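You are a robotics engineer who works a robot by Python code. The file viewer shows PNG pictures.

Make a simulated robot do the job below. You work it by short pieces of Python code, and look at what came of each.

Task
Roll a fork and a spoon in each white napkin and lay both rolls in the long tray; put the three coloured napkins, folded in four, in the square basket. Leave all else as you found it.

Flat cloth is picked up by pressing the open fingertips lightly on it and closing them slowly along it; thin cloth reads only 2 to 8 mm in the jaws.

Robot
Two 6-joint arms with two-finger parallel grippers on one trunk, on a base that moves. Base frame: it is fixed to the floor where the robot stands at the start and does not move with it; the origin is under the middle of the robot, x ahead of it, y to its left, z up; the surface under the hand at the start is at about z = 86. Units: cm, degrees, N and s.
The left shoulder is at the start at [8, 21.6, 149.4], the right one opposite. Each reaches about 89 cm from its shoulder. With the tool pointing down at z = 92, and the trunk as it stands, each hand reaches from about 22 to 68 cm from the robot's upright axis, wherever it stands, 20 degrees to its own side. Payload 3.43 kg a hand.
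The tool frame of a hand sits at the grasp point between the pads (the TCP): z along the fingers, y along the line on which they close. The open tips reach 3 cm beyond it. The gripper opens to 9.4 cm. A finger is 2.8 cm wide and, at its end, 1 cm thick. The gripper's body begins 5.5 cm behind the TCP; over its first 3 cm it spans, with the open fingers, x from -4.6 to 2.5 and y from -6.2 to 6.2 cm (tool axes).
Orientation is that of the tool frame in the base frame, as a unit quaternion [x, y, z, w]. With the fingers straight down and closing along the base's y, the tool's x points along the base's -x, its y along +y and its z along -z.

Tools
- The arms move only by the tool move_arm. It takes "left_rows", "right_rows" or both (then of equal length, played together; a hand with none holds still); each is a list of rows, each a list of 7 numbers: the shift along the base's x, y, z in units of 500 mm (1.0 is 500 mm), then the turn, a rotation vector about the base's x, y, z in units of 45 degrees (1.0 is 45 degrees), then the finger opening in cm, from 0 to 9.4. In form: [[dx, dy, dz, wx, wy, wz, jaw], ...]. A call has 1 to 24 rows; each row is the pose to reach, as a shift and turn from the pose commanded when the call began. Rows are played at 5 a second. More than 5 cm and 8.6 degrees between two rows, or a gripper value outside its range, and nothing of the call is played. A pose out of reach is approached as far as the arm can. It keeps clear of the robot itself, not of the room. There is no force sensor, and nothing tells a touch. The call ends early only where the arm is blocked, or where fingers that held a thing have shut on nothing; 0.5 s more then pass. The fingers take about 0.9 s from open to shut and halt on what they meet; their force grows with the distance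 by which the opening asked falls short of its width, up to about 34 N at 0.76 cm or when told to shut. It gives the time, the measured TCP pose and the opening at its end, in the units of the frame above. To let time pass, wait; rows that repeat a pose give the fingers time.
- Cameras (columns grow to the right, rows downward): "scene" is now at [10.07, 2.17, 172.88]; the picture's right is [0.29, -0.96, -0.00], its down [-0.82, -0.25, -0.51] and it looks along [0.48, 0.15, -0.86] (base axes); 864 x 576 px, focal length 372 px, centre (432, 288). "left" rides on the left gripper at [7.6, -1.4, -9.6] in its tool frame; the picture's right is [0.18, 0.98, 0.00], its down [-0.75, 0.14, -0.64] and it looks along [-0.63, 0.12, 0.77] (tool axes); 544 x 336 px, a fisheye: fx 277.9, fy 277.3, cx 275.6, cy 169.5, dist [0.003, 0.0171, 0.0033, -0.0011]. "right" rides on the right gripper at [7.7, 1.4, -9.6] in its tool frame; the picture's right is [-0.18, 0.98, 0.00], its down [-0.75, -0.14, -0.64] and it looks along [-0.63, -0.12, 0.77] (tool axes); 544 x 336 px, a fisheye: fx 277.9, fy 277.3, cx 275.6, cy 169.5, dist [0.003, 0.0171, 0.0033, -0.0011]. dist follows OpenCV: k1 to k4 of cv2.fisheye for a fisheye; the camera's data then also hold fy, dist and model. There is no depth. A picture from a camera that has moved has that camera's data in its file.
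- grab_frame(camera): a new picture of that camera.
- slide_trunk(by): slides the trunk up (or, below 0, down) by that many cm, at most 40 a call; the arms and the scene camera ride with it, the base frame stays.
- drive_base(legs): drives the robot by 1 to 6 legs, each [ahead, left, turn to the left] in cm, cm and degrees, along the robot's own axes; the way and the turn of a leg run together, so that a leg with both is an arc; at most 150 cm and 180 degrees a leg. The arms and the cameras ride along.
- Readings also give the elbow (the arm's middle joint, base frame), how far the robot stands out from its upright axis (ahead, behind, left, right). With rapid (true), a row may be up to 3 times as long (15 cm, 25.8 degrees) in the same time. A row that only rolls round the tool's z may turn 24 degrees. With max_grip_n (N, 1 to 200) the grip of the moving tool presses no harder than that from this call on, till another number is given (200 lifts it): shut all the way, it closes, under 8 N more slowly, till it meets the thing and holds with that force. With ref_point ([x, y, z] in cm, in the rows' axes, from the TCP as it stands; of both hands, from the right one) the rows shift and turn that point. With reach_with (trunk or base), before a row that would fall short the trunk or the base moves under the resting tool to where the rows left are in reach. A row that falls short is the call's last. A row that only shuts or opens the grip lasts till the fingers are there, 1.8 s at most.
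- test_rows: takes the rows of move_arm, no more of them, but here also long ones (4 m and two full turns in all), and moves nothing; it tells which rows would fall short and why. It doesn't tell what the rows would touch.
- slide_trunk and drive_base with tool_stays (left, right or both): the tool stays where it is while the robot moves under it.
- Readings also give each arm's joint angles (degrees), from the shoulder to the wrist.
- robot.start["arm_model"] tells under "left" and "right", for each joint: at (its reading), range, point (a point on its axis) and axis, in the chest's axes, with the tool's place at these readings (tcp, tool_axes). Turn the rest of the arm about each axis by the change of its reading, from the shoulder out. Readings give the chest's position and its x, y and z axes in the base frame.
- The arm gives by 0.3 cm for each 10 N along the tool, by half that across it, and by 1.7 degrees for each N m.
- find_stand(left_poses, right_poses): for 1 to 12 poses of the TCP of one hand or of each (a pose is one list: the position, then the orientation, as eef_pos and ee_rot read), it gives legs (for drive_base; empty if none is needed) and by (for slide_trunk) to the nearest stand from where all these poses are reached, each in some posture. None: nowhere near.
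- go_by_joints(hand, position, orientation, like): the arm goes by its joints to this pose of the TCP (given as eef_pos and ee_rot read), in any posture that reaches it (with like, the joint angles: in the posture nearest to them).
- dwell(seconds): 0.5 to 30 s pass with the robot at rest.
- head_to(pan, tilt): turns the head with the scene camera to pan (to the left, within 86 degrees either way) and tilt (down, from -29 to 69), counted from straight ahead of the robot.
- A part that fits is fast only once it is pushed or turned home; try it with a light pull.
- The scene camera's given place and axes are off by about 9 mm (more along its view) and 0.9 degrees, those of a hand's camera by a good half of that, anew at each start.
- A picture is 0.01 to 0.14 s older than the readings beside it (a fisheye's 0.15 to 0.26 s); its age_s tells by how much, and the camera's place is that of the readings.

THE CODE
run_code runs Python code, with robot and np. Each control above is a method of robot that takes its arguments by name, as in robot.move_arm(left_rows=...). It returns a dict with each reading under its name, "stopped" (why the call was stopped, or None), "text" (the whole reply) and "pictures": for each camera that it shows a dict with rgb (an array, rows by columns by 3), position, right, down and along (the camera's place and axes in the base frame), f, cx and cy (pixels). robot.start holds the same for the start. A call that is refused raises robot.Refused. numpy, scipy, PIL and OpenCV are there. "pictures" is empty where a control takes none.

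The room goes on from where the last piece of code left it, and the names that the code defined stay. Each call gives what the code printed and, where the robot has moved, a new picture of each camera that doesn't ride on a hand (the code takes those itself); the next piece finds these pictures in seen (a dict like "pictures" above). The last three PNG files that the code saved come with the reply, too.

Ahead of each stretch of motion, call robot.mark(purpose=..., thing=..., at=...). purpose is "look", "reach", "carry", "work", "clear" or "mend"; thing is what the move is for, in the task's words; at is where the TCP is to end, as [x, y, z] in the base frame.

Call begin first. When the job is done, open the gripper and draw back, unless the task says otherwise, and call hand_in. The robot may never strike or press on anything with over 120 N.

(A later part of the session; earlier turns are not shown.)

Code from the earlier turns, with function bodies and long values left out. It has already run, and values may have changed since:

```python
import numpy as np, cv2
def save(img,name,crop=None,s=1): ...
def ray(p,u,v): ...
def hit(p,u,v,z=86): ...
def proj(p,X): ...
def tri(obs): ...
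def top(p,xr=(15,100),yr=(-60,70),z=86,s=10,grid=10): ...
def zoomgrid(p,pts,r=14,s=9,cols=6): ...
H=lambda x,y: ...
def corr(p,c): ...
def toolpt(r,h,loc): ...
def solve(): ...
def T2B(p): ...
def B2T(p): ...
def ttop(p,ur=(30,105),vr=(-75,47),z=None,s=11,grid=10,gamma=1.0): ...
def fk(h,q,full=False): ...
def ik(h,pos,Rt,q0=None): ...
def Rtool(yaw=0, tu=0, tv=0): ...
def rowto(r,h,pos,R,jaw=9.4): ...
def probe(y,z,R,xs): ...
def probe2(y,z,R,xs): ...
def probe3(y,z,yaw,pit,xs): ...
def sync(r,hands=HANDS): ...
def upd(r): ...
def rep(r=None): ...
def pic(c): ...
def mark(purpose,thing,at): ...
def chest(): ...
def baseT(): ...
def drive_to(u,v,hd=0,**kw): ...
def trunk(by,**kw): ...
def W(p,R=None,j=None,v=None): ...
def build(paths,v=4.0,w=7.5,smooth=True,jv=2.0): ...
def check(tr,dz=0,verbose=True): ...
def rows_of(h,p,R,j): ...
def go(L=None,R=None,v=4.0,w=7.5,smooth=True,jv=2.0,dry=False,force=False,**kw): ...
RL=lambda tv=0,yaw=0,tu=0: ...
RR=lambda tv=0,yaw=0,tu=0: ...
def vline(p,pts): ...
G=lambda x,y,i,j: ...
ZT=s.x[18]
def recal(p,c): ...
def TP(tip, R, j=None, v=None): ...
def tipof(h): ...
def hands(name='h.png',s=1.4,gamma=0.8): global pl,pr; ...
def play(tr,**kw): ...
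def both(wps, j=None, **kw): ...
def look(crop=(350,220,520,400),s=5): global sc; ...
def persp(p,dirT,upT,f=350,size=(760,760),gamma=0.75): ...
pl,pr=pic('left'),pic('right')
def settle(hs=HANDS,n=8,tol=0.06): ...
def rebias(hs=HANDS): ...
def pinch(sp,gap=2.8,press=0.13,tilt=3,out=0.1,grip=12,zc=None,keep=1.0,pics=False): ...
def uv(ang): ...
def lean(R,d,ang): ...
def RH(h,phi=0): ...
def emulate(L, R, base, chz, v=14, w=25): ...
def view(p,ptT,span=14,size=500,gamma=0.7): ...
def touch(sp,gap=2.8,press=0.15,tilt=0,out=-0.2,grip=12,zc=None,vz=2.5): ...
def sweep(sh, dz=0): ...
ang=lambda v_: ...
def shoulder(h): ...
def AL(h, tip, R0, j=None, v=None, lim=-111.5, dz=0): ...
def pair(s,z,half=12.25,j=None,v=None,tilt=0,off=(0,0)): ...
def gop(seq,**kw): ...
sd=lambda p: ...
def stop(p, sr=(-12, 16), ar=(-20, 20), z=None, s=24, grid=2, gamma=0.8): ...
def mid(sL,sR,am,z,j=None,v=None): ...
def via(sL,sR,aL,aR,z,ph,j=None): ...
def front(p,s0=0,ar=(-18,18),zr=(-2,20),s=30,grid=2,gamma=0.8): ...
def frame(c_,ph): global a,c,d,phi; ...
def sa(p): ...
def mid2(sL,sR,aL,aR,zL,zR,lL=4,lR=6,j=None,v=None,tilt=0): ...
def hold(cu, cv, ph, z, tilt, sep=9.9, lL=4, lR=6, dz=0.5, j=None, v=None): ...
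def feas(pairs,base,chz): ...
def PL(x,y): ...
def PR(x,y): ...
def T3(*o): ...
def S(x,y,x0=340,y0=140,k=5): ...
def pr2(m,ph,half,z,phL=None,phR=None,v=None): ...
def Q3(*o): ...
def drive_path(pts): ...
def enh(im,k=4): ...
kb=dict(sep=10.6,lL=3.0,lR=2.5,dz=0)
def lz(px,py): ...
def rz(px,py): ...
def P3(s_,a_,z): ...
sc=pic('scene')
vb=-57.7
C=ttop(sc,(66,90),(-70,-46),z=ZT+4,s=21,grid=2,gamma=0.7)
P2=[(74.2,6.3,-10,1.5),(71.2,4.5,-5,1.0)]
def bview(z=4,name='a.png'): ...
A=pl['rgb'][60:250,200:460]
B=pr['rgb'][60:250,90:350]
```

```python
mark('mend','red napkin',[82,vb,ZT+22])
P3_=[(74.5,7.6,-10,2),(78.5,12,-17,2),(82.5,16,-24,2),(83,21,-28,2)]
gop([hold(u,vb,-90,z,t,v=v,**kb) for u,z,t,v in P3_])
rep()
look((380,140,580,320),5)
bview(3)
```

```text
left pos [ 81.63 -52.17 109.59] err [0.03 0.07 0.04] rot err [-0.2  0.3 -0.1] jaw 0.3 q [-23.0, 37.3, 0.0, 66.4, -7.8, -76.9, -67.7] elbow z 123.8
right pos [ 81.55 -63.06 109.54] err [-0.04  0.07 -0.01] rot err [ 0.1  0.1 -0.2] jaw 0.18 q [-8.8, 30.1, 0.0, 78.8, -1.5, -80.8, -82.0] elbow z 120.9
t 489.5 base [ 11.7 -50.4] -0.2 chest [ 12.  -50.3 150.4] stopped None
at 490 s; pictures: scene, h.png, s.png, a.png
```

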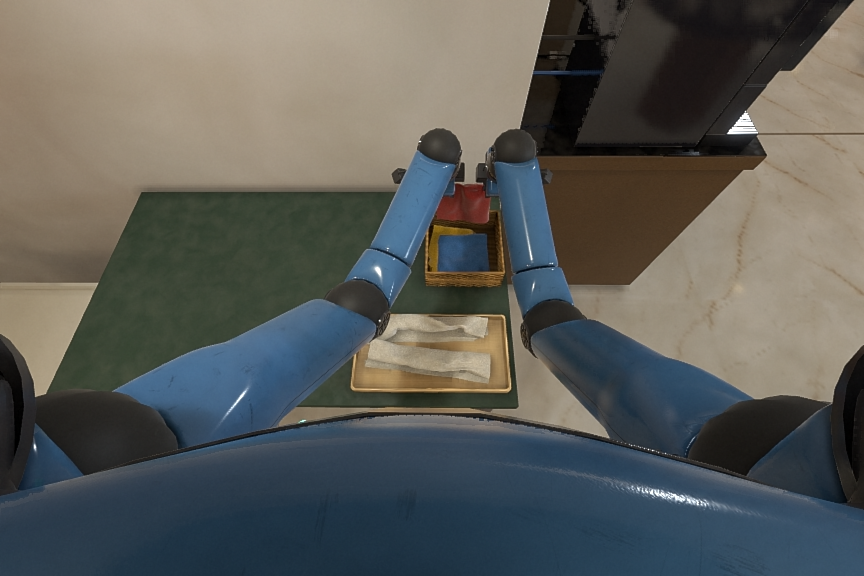

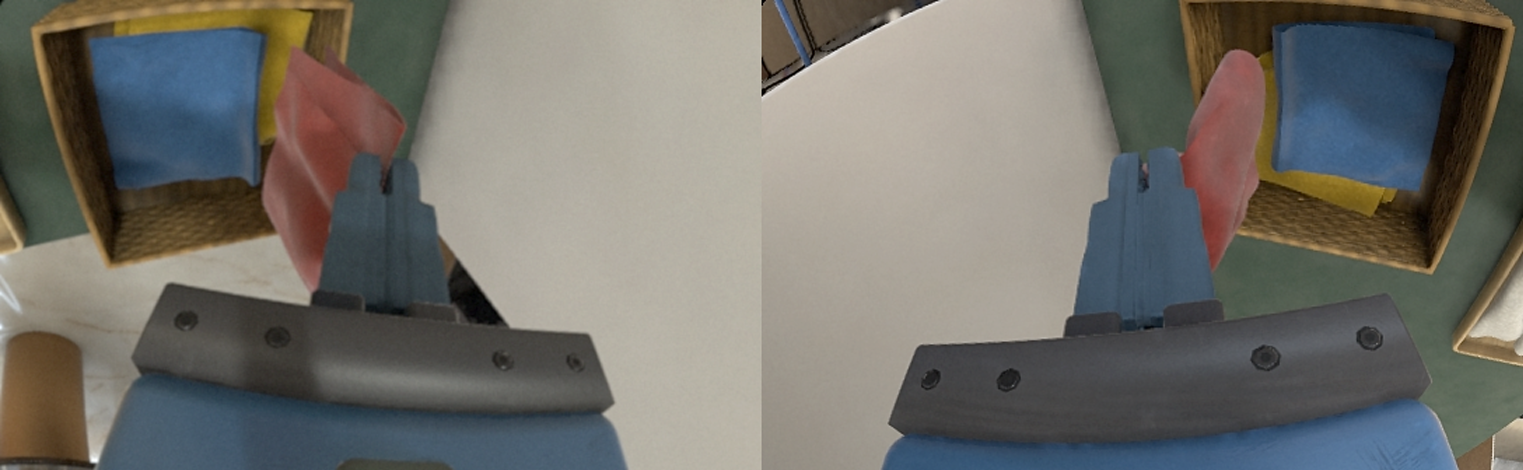

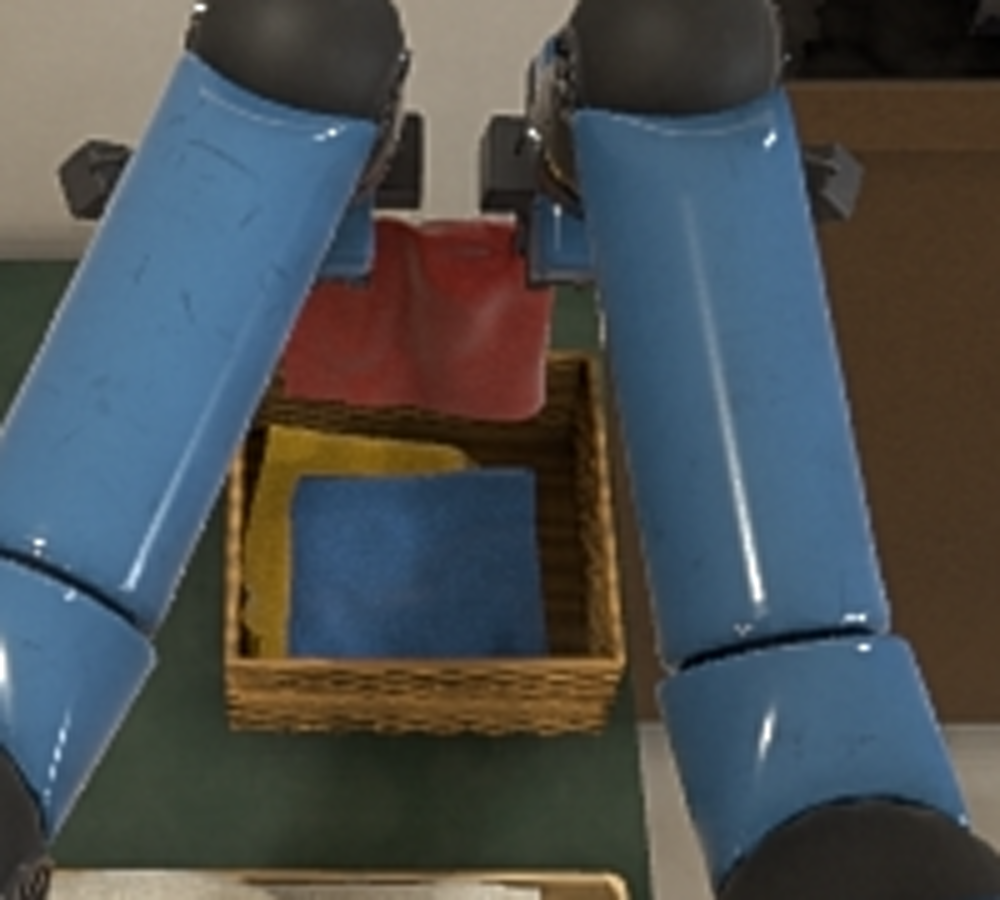

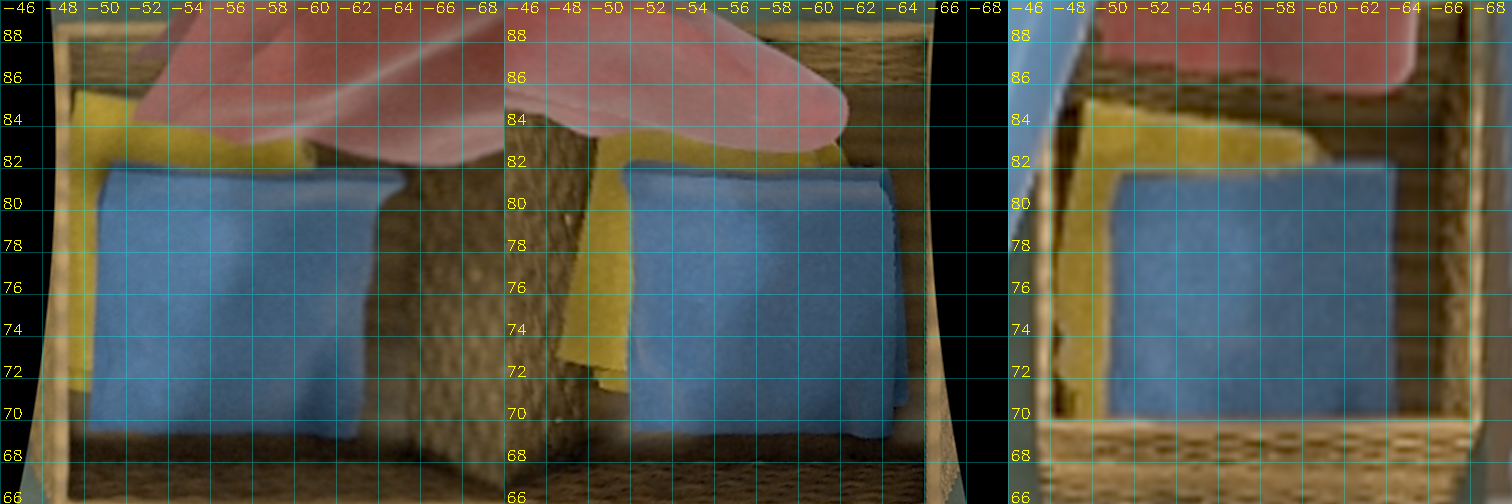

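```python
mark('mend','red napkin',[63.5,-23.7,ZT+4])
gop([hold(83,vb,-90,24,-28,v=3,**kb)])
r=drive_to(11.7,-16.4);rep()
bu,bv,_=baseT();vt=bv-7.3
P4=[(83,15,-28,3),(79,12,-22,2),(73,8,-14,2),(67.5,3.9,-6,1.5),(63.5,1.0,0,1.0)]
gop([hold(u,vt,-90,z,t,v=v,**kb) for u,z,t,v in P4])
rep()
look((380,160,580,340),5)
```

```text
left pos [ 81.35 -18.26 112.57] err [0. 0. 0.] rot err [0. 0. 0.] jaw 0.3 q [-23.1, 38.2, 0.0, 70.2, -7.7, -81.5, -68.2] elbow z 124.2
right pos [ 81.37 -29.06 112.55] err [0. 0. 0.] rot err [0. 0. 0.] jaw 0.18 q [-8.8, 31.5, 0.0, 82.1, -1.7, -85.5, -82.1] elbow z 121.4
t 493.6 base [ 11.6 -16.2] -0.2 chest [ 11.8 -16.6 150.4] stopped None
left pos [ 63.47 -18.21  90.11] err [-0.03  0.2   0.21] rot err [-0.4 -0.3 -0. ] jaw 0.3 q [-27.1, 24.2, 0.0, 57.4, 3.0, -79.8, -63.4] elbow z 118.9
right pos [ 63.41 -29.04  90.02] err [-0.09  0.25  0.12] rot err [ 0.1 -0.4 -0. ] jaw 0.18 q [-10.1, 14.9, 0.0, 71.2, 2.5, -85.3, -80.1] elbow z 116.4
t 497.5 base [ 11.6 -16.2] -0.2 chest [ 11.6 -16.2 150.4] stopped None
at 498 s; pictures: scene, h.png, s.png
```

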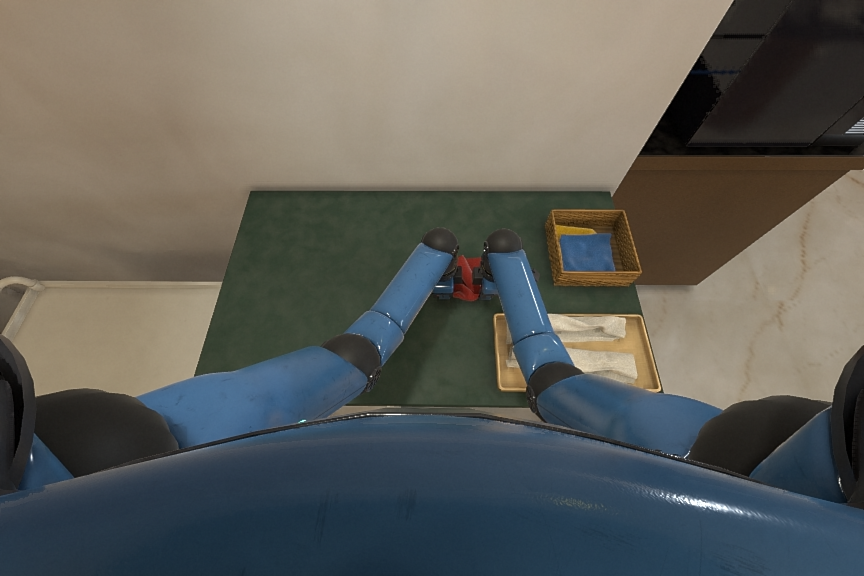

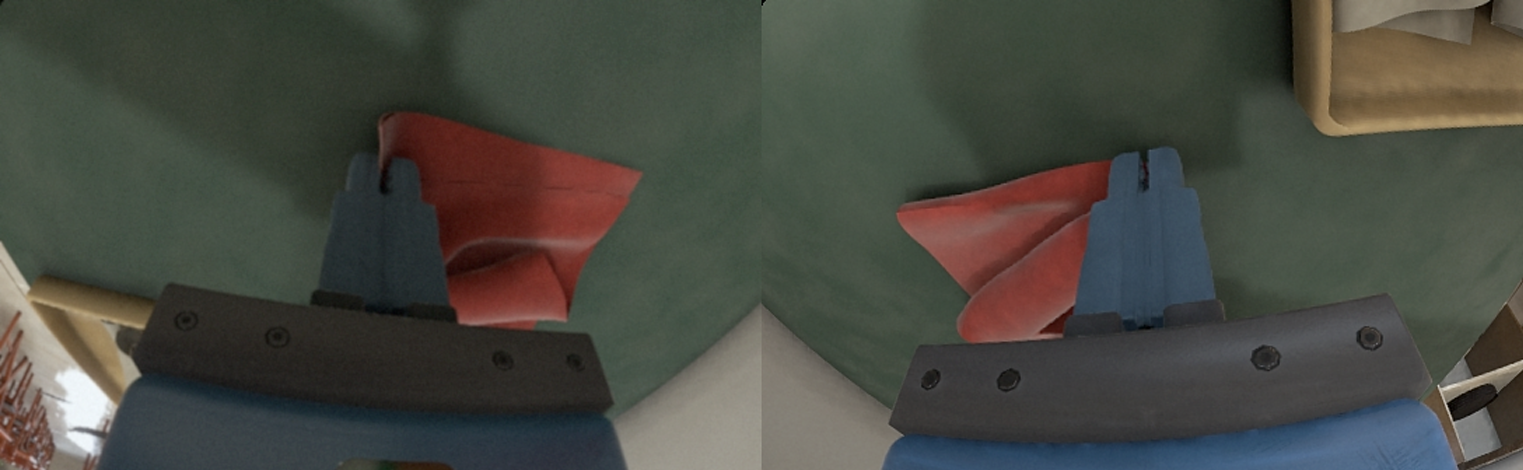

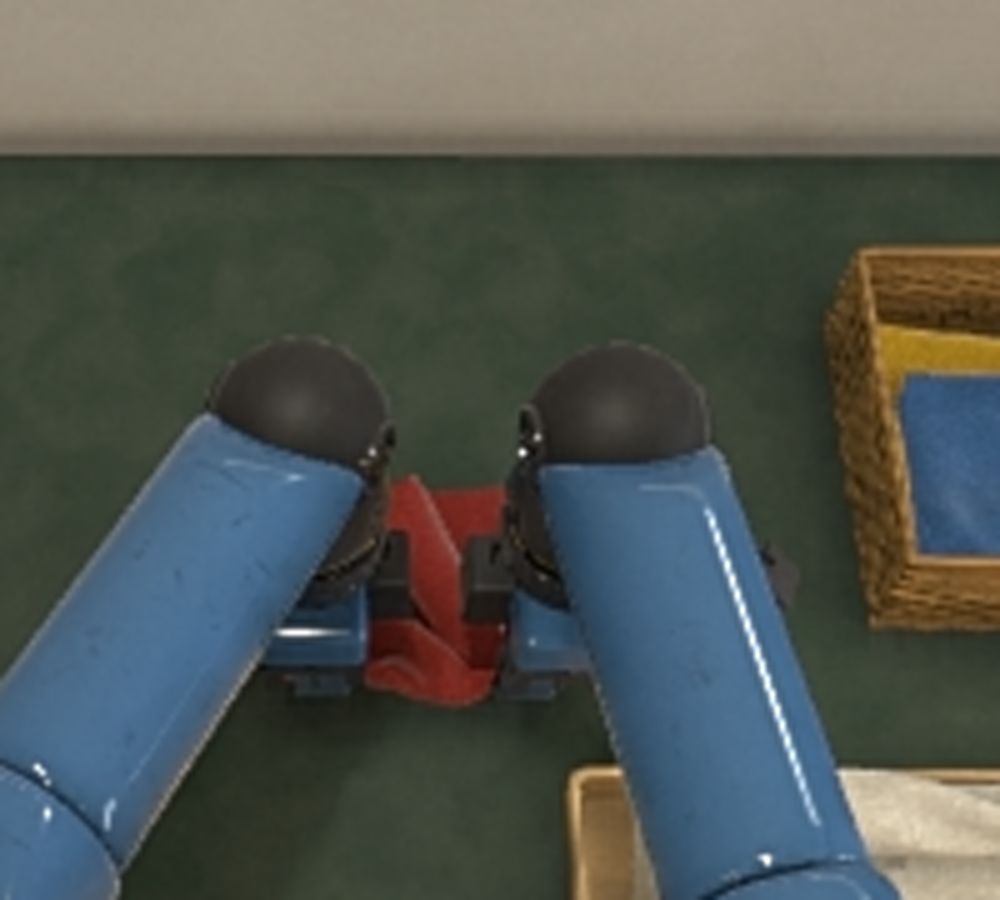

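```python
RR0=hold(63.5,vt,-90,1,0,**kb)[1][1]
vR=vt-5.3
mark('mend','red napkin',[70,vR-2,ZT+11])
go(None,[TP([63.5,vR,ZT+1.1],RR0,1.6,0.35),TP([63.6,vR-0.2,ZT+4.5],RR0,1.6,2),TP([68.5,vR-2.5,ZT+8],RR0,1.0,3)],max_grip_n=18)
rep()
look((380,200,540,340),6)
```

```text
left pos [ 63.5  -18.19  90.07] err [0.   0.22 0.17] rot err [-0.5 -0.2 -0. ] jaw 0.3 q [-27.0, 24.2, 0.0, 57.4, 3.0, -79.9, -63.4] elbow z 118.9
right pos [ 68.47 -31.52  96.97] err [-0.03  0.27  0.07] rot err [-0.1  0.1 -0. ] jaw 1.5 q [-6.3, 22.2, 0.0, 73.1, 2.4, -95.0, -83.5] elbow z 118.3
t 499.4 base [ 11.6 -16.2] -0.2 chest [ 11.7 -16.2 150.4] stopped None
at 499 s; pictures: scene, h.png, s.png
```

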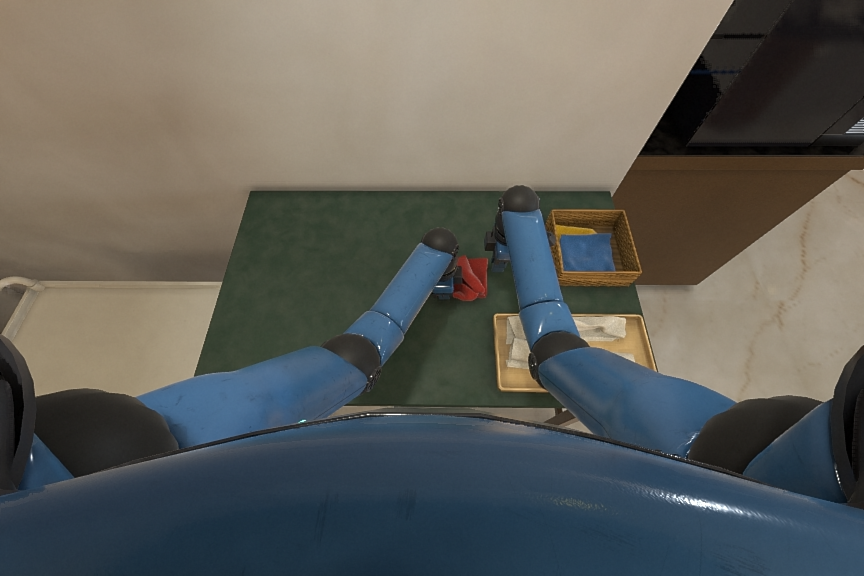

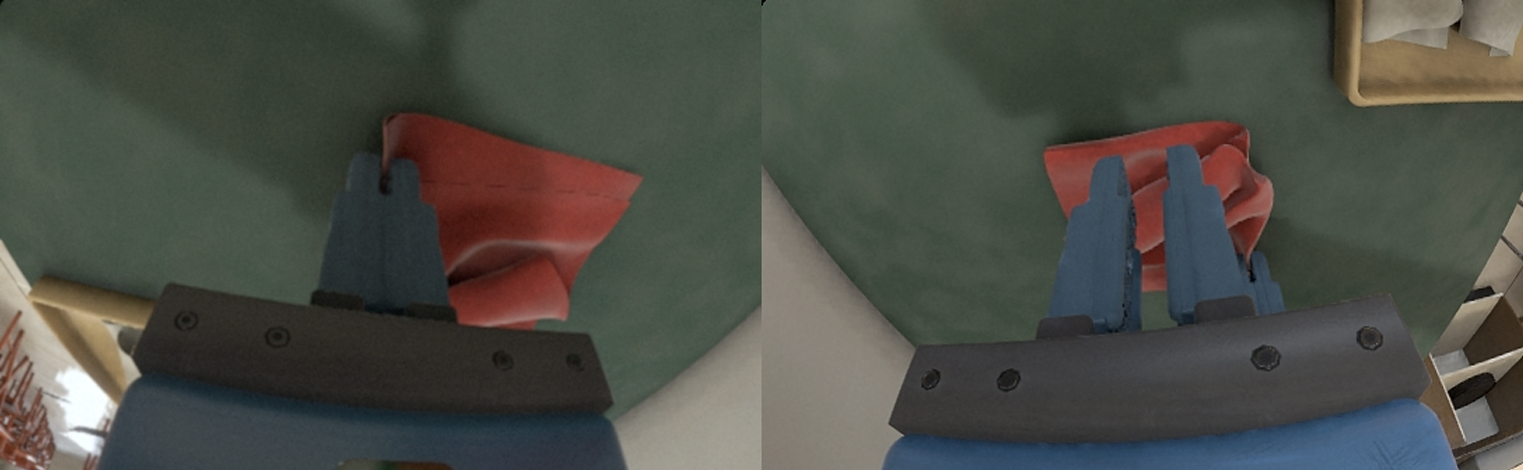

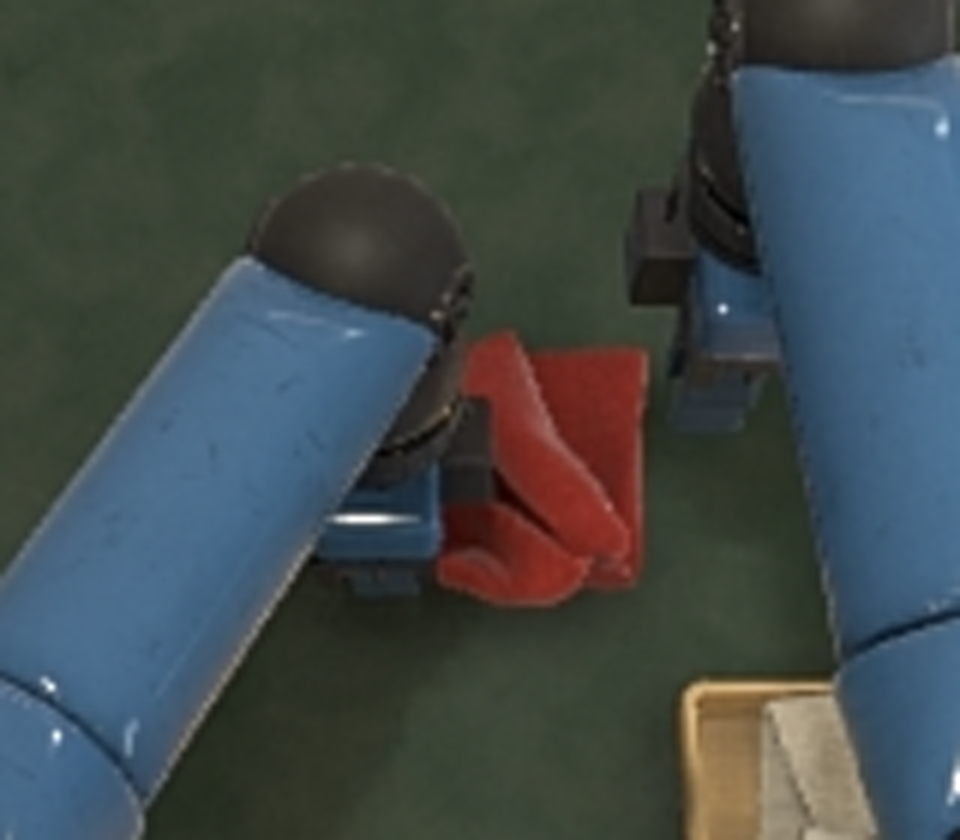

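```python
def tview(z=2,name='a.png',ur=(58,82),vr=(-36,-12)):
    save(np.hstack([ttop(p,ur,vr,z=ZT+z,s=21,grid=2,gamma=0.7) for p in (pl,pr,sc)]),name)
tview(2)
A=pl['rgb'][70:250,260:480];B=pr['rgb'][70:250,180:400]
save(255*(np.hstack([A,B])/255.)**0.6,'z.png',s=3.5)
```

```text
at 499 s; pictures: a.png, z.png
```

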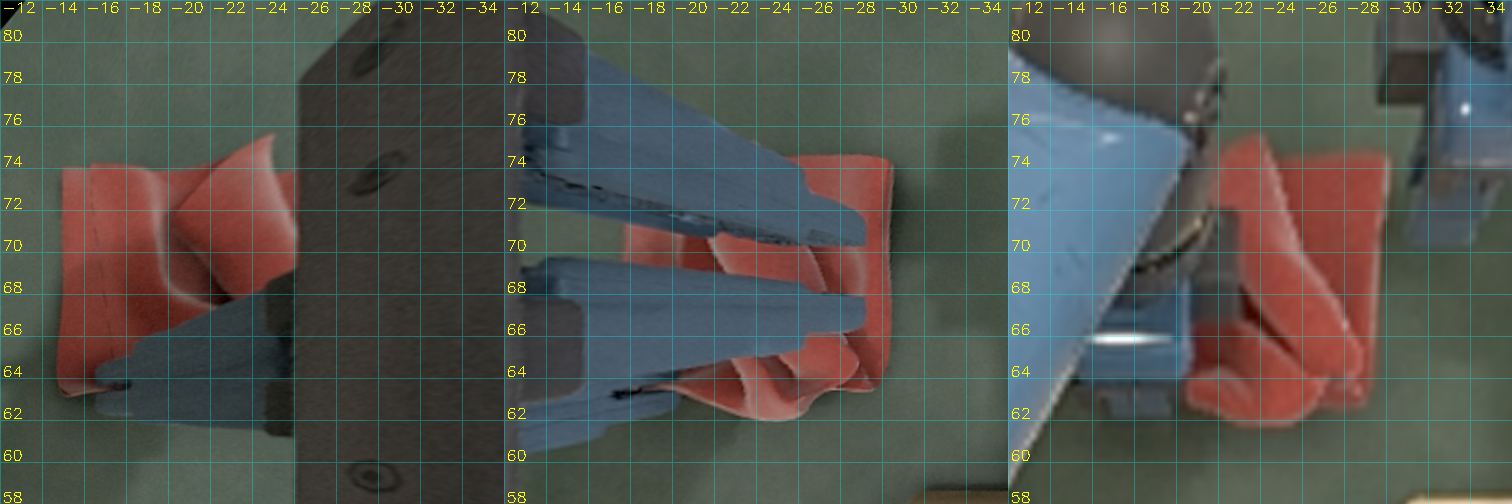

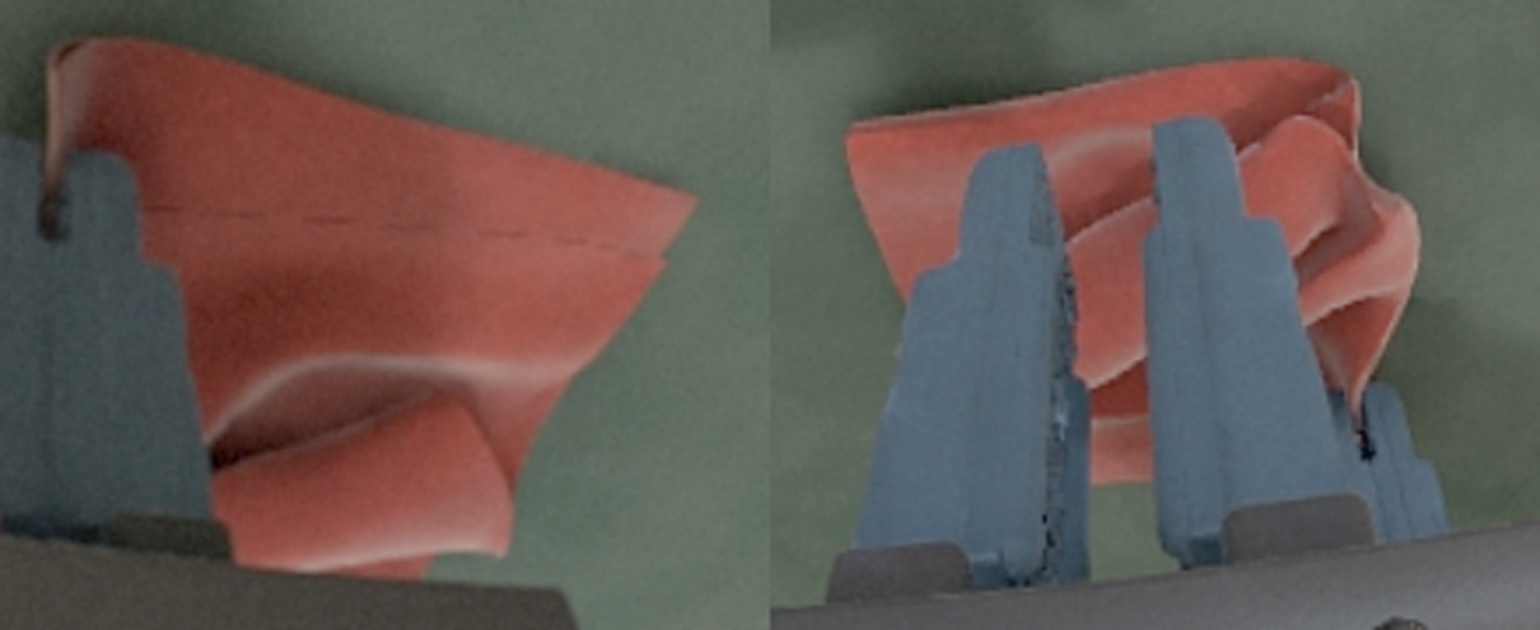

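```python
vL=vt+5.3
def RLh(lL,t): return lean(lean(RH('left',0),[0,1],lL),[1,0],t)
def RRh(lR,t,ph=0): return lean(lean(RH('right',ph),uv(ph-90),lR),uv(ph),t)
print((RLh(3,0)*hold(63.5,vt,-90,1,0,**kb)[0][1].inv()).magnitude())
Ls=[TP([63.5,vL,ZT+1.0],RLh(10,-10),None,2),TP([63.5,vL,ZT+1.0],RLh(18,-20),None,2),TP([63.5,vL,ZT+1.0],RLh(18,-20),None,2)]
Rs=[TP([70.8,-24.5,ZT+6.5],RRh(10,0,5),0,3),TP([71.3,-19.9,ZT+4.2],RRh(14,0,12),0,2),TP([71.3,-19.8,ZT+1.1],RRh(14,0,12),0,1)]
tr=go(Ls,Rs,dry=True)
# clearance of the two gripper bodies
def body(w_):
    P=[[x,y,z] for x in np.linspace(-4.6,2.5,5) for y in np.linspace(-6.2,6.2,7) for z in(-5.5,-7,-8.5)]
    P+=[[4.8*np.cos(t),4.8*np.sin(t),z] for t in np.linspace(0,6.28,16) for z in(-11,-14,-17,-20,-23)]
    return w_[0]+w_[1].apply(P)
from scipy.spatial.distance import cdist
print(cdist(body(Ls[-1]),body(Rs[-1])).min(), cdist(body(hold(63.5,vt,-90,1,0,**kb)[0]),body(hold(63.5,vt,-90,1,0,**kb)[1])).min())
```

```text
0.0
left rows 11 ik err 0.0 at 5 qmin [-27.   8.   0.  60.   3. -78. -72.] qmax [-25.  23.   0.  76.  10. -59. -64.] elbow z 115.0
right rows 11 ik err 0.0 at 0 qmin [-13.  24.   0.  28.   4. -93. -94.] qmax [ -7.  40.   0.  70.  15. -69. -84.] elbow z 118.8
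every row is in reach
0.5661761038113383 2.226602541308586
at 499 s; pictures: scene
```

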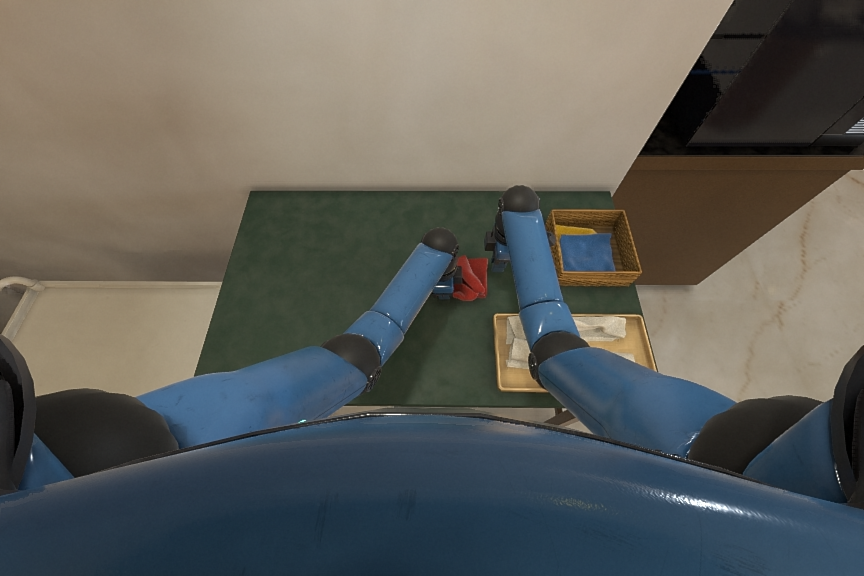

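```python
for lL,tL in [(18,-20),(25,-25),(25,-32),(30,-30)]:
    for lR,tR,ph in [(14,0,0),(20,0,0),(20,-4,0),(25,-4,0),(20,0,-12),(20,0,12)]:
        a_=TP([63.5,vL,ZT+1.0],RLh(lL,tL));b_=TP([71.3,-19.8,ZT+1.1],RRh(lR,tR,ph))
        print((lL,tL),(lR,tR,ph),round(cdist(body(a_),body(b_)).min(),1),[tuple(float(x) for x in o) for o in feas([(a_,b_)]*2,baseT()[:2],150.4)], round((a_[0]+a_[1].apply([7.6,-1.4,-9.6]))[2]-ZT,1))
```

```text
(18, -20) (14, 0, 0) 0.7 [(0.0, 76.0, -59.0, 29.0), (0.0, 37.0, -70.0, 37.0)] 9.6
(18, -20) (20, 0, 0) 0.7 [(0.0, 76.0, -59.0, 29.0), (0.0, 37.0, -69.0, 37.0)] 9.6
(18, -20) (20, -4, 0) 0.4 [(0.0, 76.0, -59.0, 29.0), (0.0, 45.0, -68.0, 35.0)] 9.6
(18, -20) (25, -4, 0) 0.6 [(0.0, 76.0, -59.0, 29.0), (0.0, 43.0, -67.0, 35.0)] 9.6
(18, -20) (20, 0, -12) 0.8 [(0.0, 76.0, -59.0, 29.0), (0.0, 45.0, -68.0, 35.0)] 9.6
(18, -20) (20, 0, 12) 1.0 [(0.0, 76.0, -59.0, 29.0), (0.0, 21.0, -66.0, 40.0)] 9.6
(25, -25) (14, 0, 0) 0.4 [(0.0, 77.0, -51.0, 29.0), (0.0, 37.0, -70.0, 37.0)] 7.8
(25, -25) (20, 0, 0) 0.4 [(0.0, 77.0, -51.0, 29.0), (0.0, 37.0, -69.0, 37.0)] 7.8
(25, -25) (20, -4, 0) 1.1 [(0.0, 77.0, -51.0, 29.0), (0.0, 45.0, -68.0, 35.0)] 7.8
(25, -25) (25, -4, 0) 1.2 [(0.0, 77.0, -51.0, 29.0), (0.0, 43.0, -67.0, 35.0)] 7.8
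(25, -25) (20, 0, -12) 0.4 [(0.0, 77.0, -51.0, 29.0), (0.0, 45.0, -68.0, 35.0)] 7.8
(25, -25) (20, 0, 12) 1.1 [(0.0, 77.0, -51.0, 29.0), (0.0, 21.0, -66.0, 40.0)] 7.8
(25, -32) (14, 0, 0) 1.1 [(0.0, 78.0, -43.0, 28.0), (0.0, 37.0, -70.0, 37.0)] 7.2
(25, -32) (20, 0, 0) 1.5 [(0.0, 78.0, -43.0, 28.0), (0.0, 37.0, -69.0, 37.0)] 7.2
(25, -32) (20, -4, 0) 0.9 [(0.0, 78.0, -43.0, 28.0), (0.0, 45.0, -68.0, 35.0)] 7.2
(25, -32) (25, -4, 0) 1.3 [(0.0, 78.0, -43.0, 28.0), (0.0, 43.0, -67.0, 35.0)] 7.2
(25, -32) (20, 0, -12) 1.4 [(0.0, 78.0, -43.0, 28.0), (0.0, 45.0, -68.0, 35.0)] 7.2
(25, -32) (20, 0, 12) 1.8 [(0.0, 78.0, -43.0, 28.0), (0.0, 21.0, -66.0, 40.0)] 7.2
(30, -30) (14, 0, 0) 1.2 [(0.0, 76.0, -45.0, 28.0), (0.0, 37.0, -70.0, 37.0)] 6.5
(30, -30) (20, 0, 0) 1.3 [(0.0, 76.0, -45.0, 28.0), (0.0, 37.0, -69.0, 37.0)] 6.5
(30, -30) (20, -4, 0) 1.1 [(0.0, 76.0, -45.0, 28.0), (0.0, 45.0, -68.0, 35.0)] 6.5
(30, -30) (25, -4, 0) 1.8 [(0.0, 76.0, -45.0, 28.0), (0.0, 43.0, -67.0, 35.0)] 6.5
(30, -30) (20, 0, -12) 1.3 [(0.0, 76.0, -45.0, 28.0), (0.0, 45.0, -68.0, 35.0)] 6.5
(30, -30) (20, 0, 12) 2.2 [(0.0, 76.0, -45.0, 28.0), (0.0, 21.0, -66.0, 40.0)] 6.5
at 499 s; pictures: none, as the robot has not moved
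```

```python
for lL,tL in [(3,-38),(3,-44),(12,-40),(12,-44)]:
    for lR,tR,ph in [(0,0,0),(8,0,0),(14,0,0),(8,0,-10),(8,0,8)]:
        a_=TP([63.3,vL,ZT+1.3],RLh(lL,tL));b_=TP([71.5,-19.8,ZT+1.1],RRh(lR,tR,ph))
        print((lL,tL),(lR,tR,ph),round(cdist(body(a_),body(b_)).min(),1),[tuple(float(x) for x in o) for o in feas([(a_,b_)]*2,baseT()[:2],150.4)], round(body(a_)[:,2].min()-ZT,1))
```

```text
(3, -38) (0, 0, 0) 2.4 [(0.0, 77.0, -50.0, 29.0), (0.0, 27.0, -68.0, 40.0)] 4.1
(3, -38) (8, 0, 0) 2.4 [(0.0, 77.0, -50.0, 29.0), (0.0, 34.0, -70.0, 38.0)] 4.1
(3, -38) (14, 0, 0) 2.3 [(0.0, 77.0, -50.0, 29.0), (0.0, 36.0, -69.0, 37.0)] 4.1
(3, -38) (8, 0, -10) 1.9 [(0.0, 77.0, -50.0, 29.0), (0.0, 38.0, -70.0, 37.0)] 4.1
(3, -38) (8, 0, 8) 1.9 [(0.0, 77.0, -50.0, 29.0), (0.0, 31.0, -69.0, 39.0)] 4.1
(3, -44) (0, 0, 0) 3.4 [(0.0, 75.0, -45.0, 28.0), (0.0, 27.0, -68.0, 40.0)] 3.0
(3, -44) (8, 0, 0) 3.5 [(0.0, 75.0, -45.0, 28.0), (0.0, 34.0, -70.0, 38.0)] 3.0
(3, -44) (14, 0, 0) 3.4 [(0.0, 75.0, -45.0, 28.0), (0.0, 36.0, -69.0, 37.0)] 3.0
(3, -44) (8, 0, -10) 3.0 [(0.0, 75.0, -45.0, 28.0), (0.0, 38.0, -70.0, 37.0)] 3.0
(3, -44) (8, 0, 8) 3.0 [(0.0, 75.0, -45.0, 28.0), (0.0, 31.0, -69.0, 39.0)] 3.0
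(12, -40) (0, 0, 0) 2.4 [(0.0, 79.0, -40.0, 28.0), (0.0, 27.0, -68.0, 40.0)] 3.3
(12, -40) (8, 0, 0) 2.6 [(0.0, 79.0, -40.0, 28.0), (0.0, 34.0, -70.0, 38.0)] 3.3
(12, -40) (14, 0, 0) 2.7 [(0.0, 79.0, -40.0, 28.0), (0.0, 36.0, -69.0, 37.0)] 3.3
(12, -40) (8, 0, -10) 2.9 [(0.0, 79.0, -40.0, 28.0), (0.0, 38.0, -70.0, 37.0)] 3.3
(12, -40) (8, 0, 8) 2.4 [(0.0, 79.0, -40.0, 28.0), (0.0, 31.0, -69.0, 39.0)] 3.3
(12, -44) (0, 0, 0) 3.1 [(0.0, 78.0, -36.0, 28.0), (0.0, 27.0, -68.0, 40.0)] 2.6
(12, -44) (8, 0, 0) 3.3 [(0.0, 78.0, -36.0, 28.0), (0.0, 34.0, -70.0, 38.0)] 2.6
(12, -44) (14, 0, 0) 3.5 [(0.0, 78.0, -36.0, 28.0), (0.0, 36.0, -69.0, 37.0)] 2.6
(12, -44) (8, 0, -10) 3.7 [(0.0, 78.0, -36.0, 28.0), (0.0, 38.0, -70.0, 37.0)] 2.6
(12, -44) (8, 0, 8) 3.1 [(0.0, 78.0, -36.0, 28.0), (0.0, 31.0, -69.0, 39.0)] 2.6
at 499 s; pictures: none, as the robot has not moved
```

```python
mark('mend','red napkin',[73.5,-31,ZT+5])
Ls=[TP([63.45,vL,ZT+1.15],RLh(3,-22),None,2),TP([63.4,vL,ZT+1.3],RLh(3,-42),None,2),TP([63.4,vL,ZT+1.3],RLh(3,-42),None,2),TP([63.4,vL,ZT+1.3],RLh(3,-42),None,2)]
Rs=[TP([70.5,-29,ZT+7.5],RRh(5,0),0,3),TP([71.6,-23.5,ZT+6],RRh(8,0),0,3),TP([71.6,-19.8,ZT+4.0],RRh(8,0),0,2),TP([71.6,-19.6,ZT+1.15],RRh(8,0),0,1)]
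go(Ls,Rs)
rep()
look((380,200,540,340),6)
tview(1.5)
```

```text
left pos [ 61.39 -18.19  89.42] err [-0.    0.22 -0.01] rot err [-0.2 -0.1  0.1] jaw 0.3 q [-38.8, 2.7, 0.0, 76.2, -31.4, -46.5, -37.0] elbow z 114.4
right pos [ 71.59 -19.76  90.07] err [-0.01  0.26  0.05] rot err [-0.2  0.  -0. ] jaw 0.0 q [-16.4, 37.8, 0.0, 33.5, 8.0, -69.3, -76.4] elbow z 124.1
t 503.4 base [ 11.6 -16.2] -0.2 chest [ 11.7 -16.2 150.4] stopped None
at 503 s; pictures: scene, h.png, s.png, a.png
```

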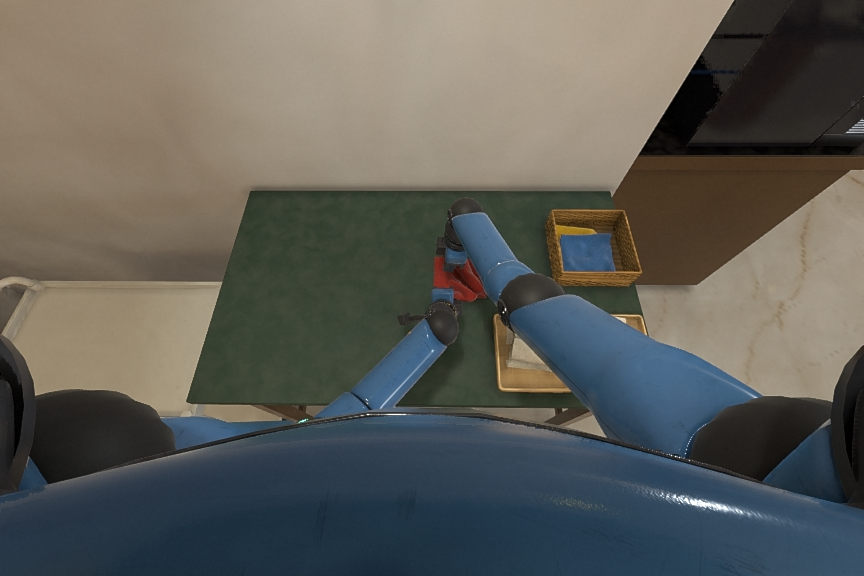

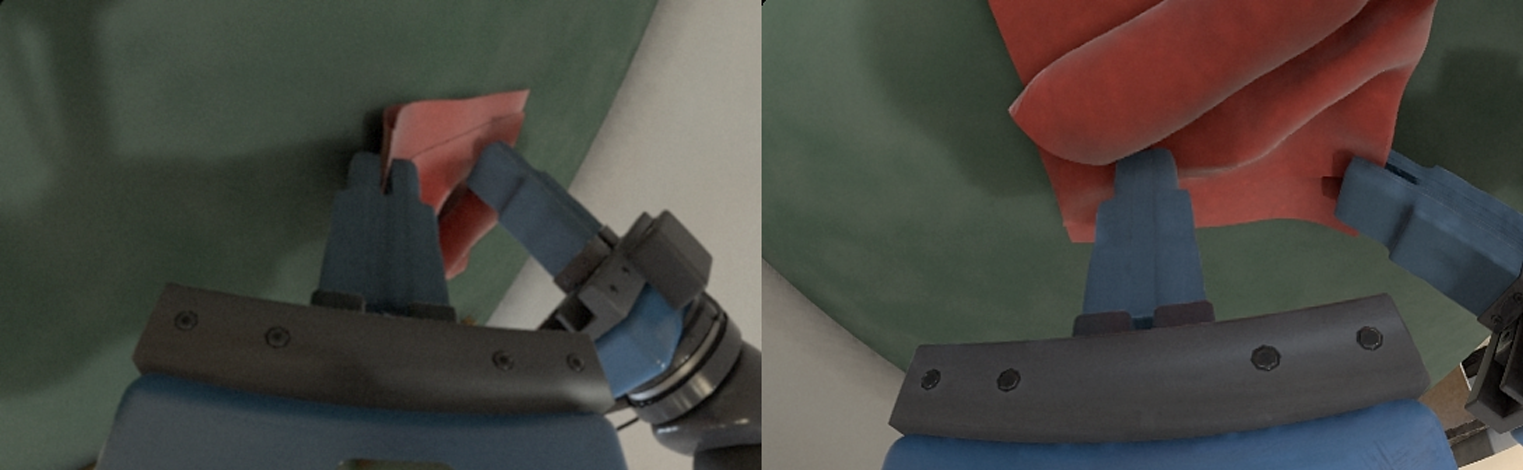

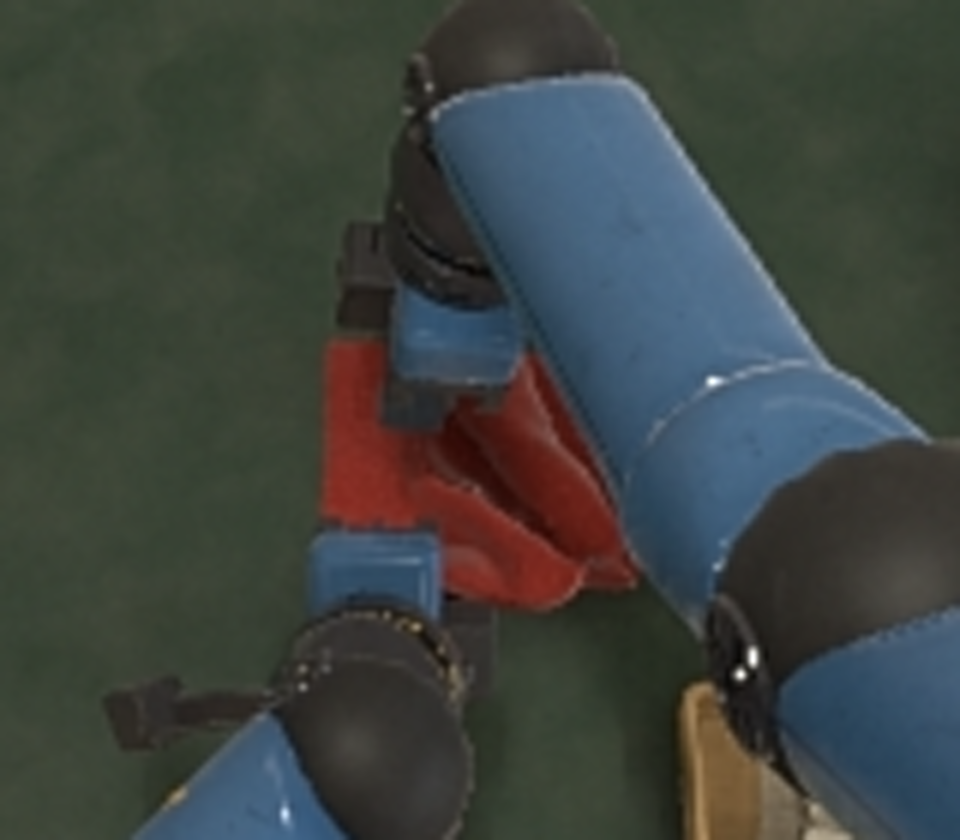

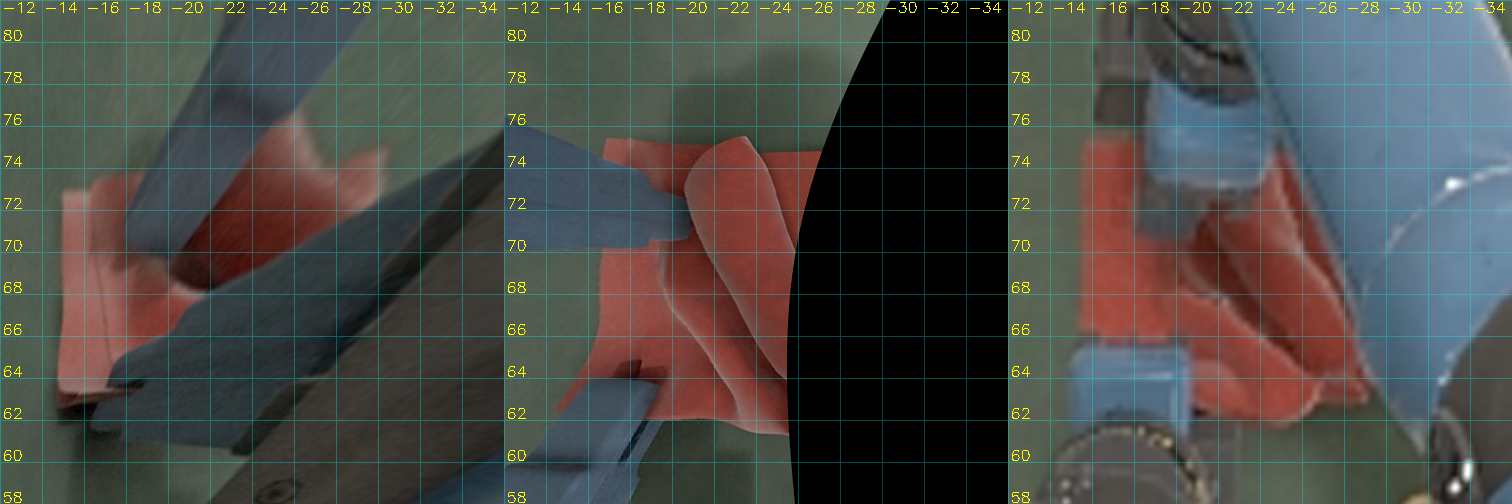

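```python
go(None,[TP([72.2,-24.5,ZT+1.15],RRh(6,0),0,0.9),TP([72.4,-28,ZT+1.4],RRh(4,0),0,0.9),TP([72.4,-31,ZT+2.0],RRh(2.5,0),0,0.9),TP([71.5,-33,ZT+5.5],RRh(2.5,0),0,2)])
rep()
look((380,200,540,340),6)
tview(1.5)
```

```text
left pos [ 61.36 -18.19  89.43] err [-0.03  0.22  0.  ] rot err [-0.1 -0.2  0.1] jaw 0.3 q [-38.8, 2.7, 0.0, 76.2, -31.4, -46.5, -37.0] elbow z 114.4
right pos [ 71.42 -32.85  94.41] err [-0.08  0.29  0.01] rot err [0.  0.1 0.1] jaw 0.0 q [-4.5, 28.2, 0.0, 58.8, 2.5, -87.0, -85.7] elbow z 120.2
t 506.8 base [ 11.6 -16.2] -0.2 chest [ 11.7 -16.2 150.4] stopped None
at 507 s; pictures: scene, h.png, s.png, a.png
```

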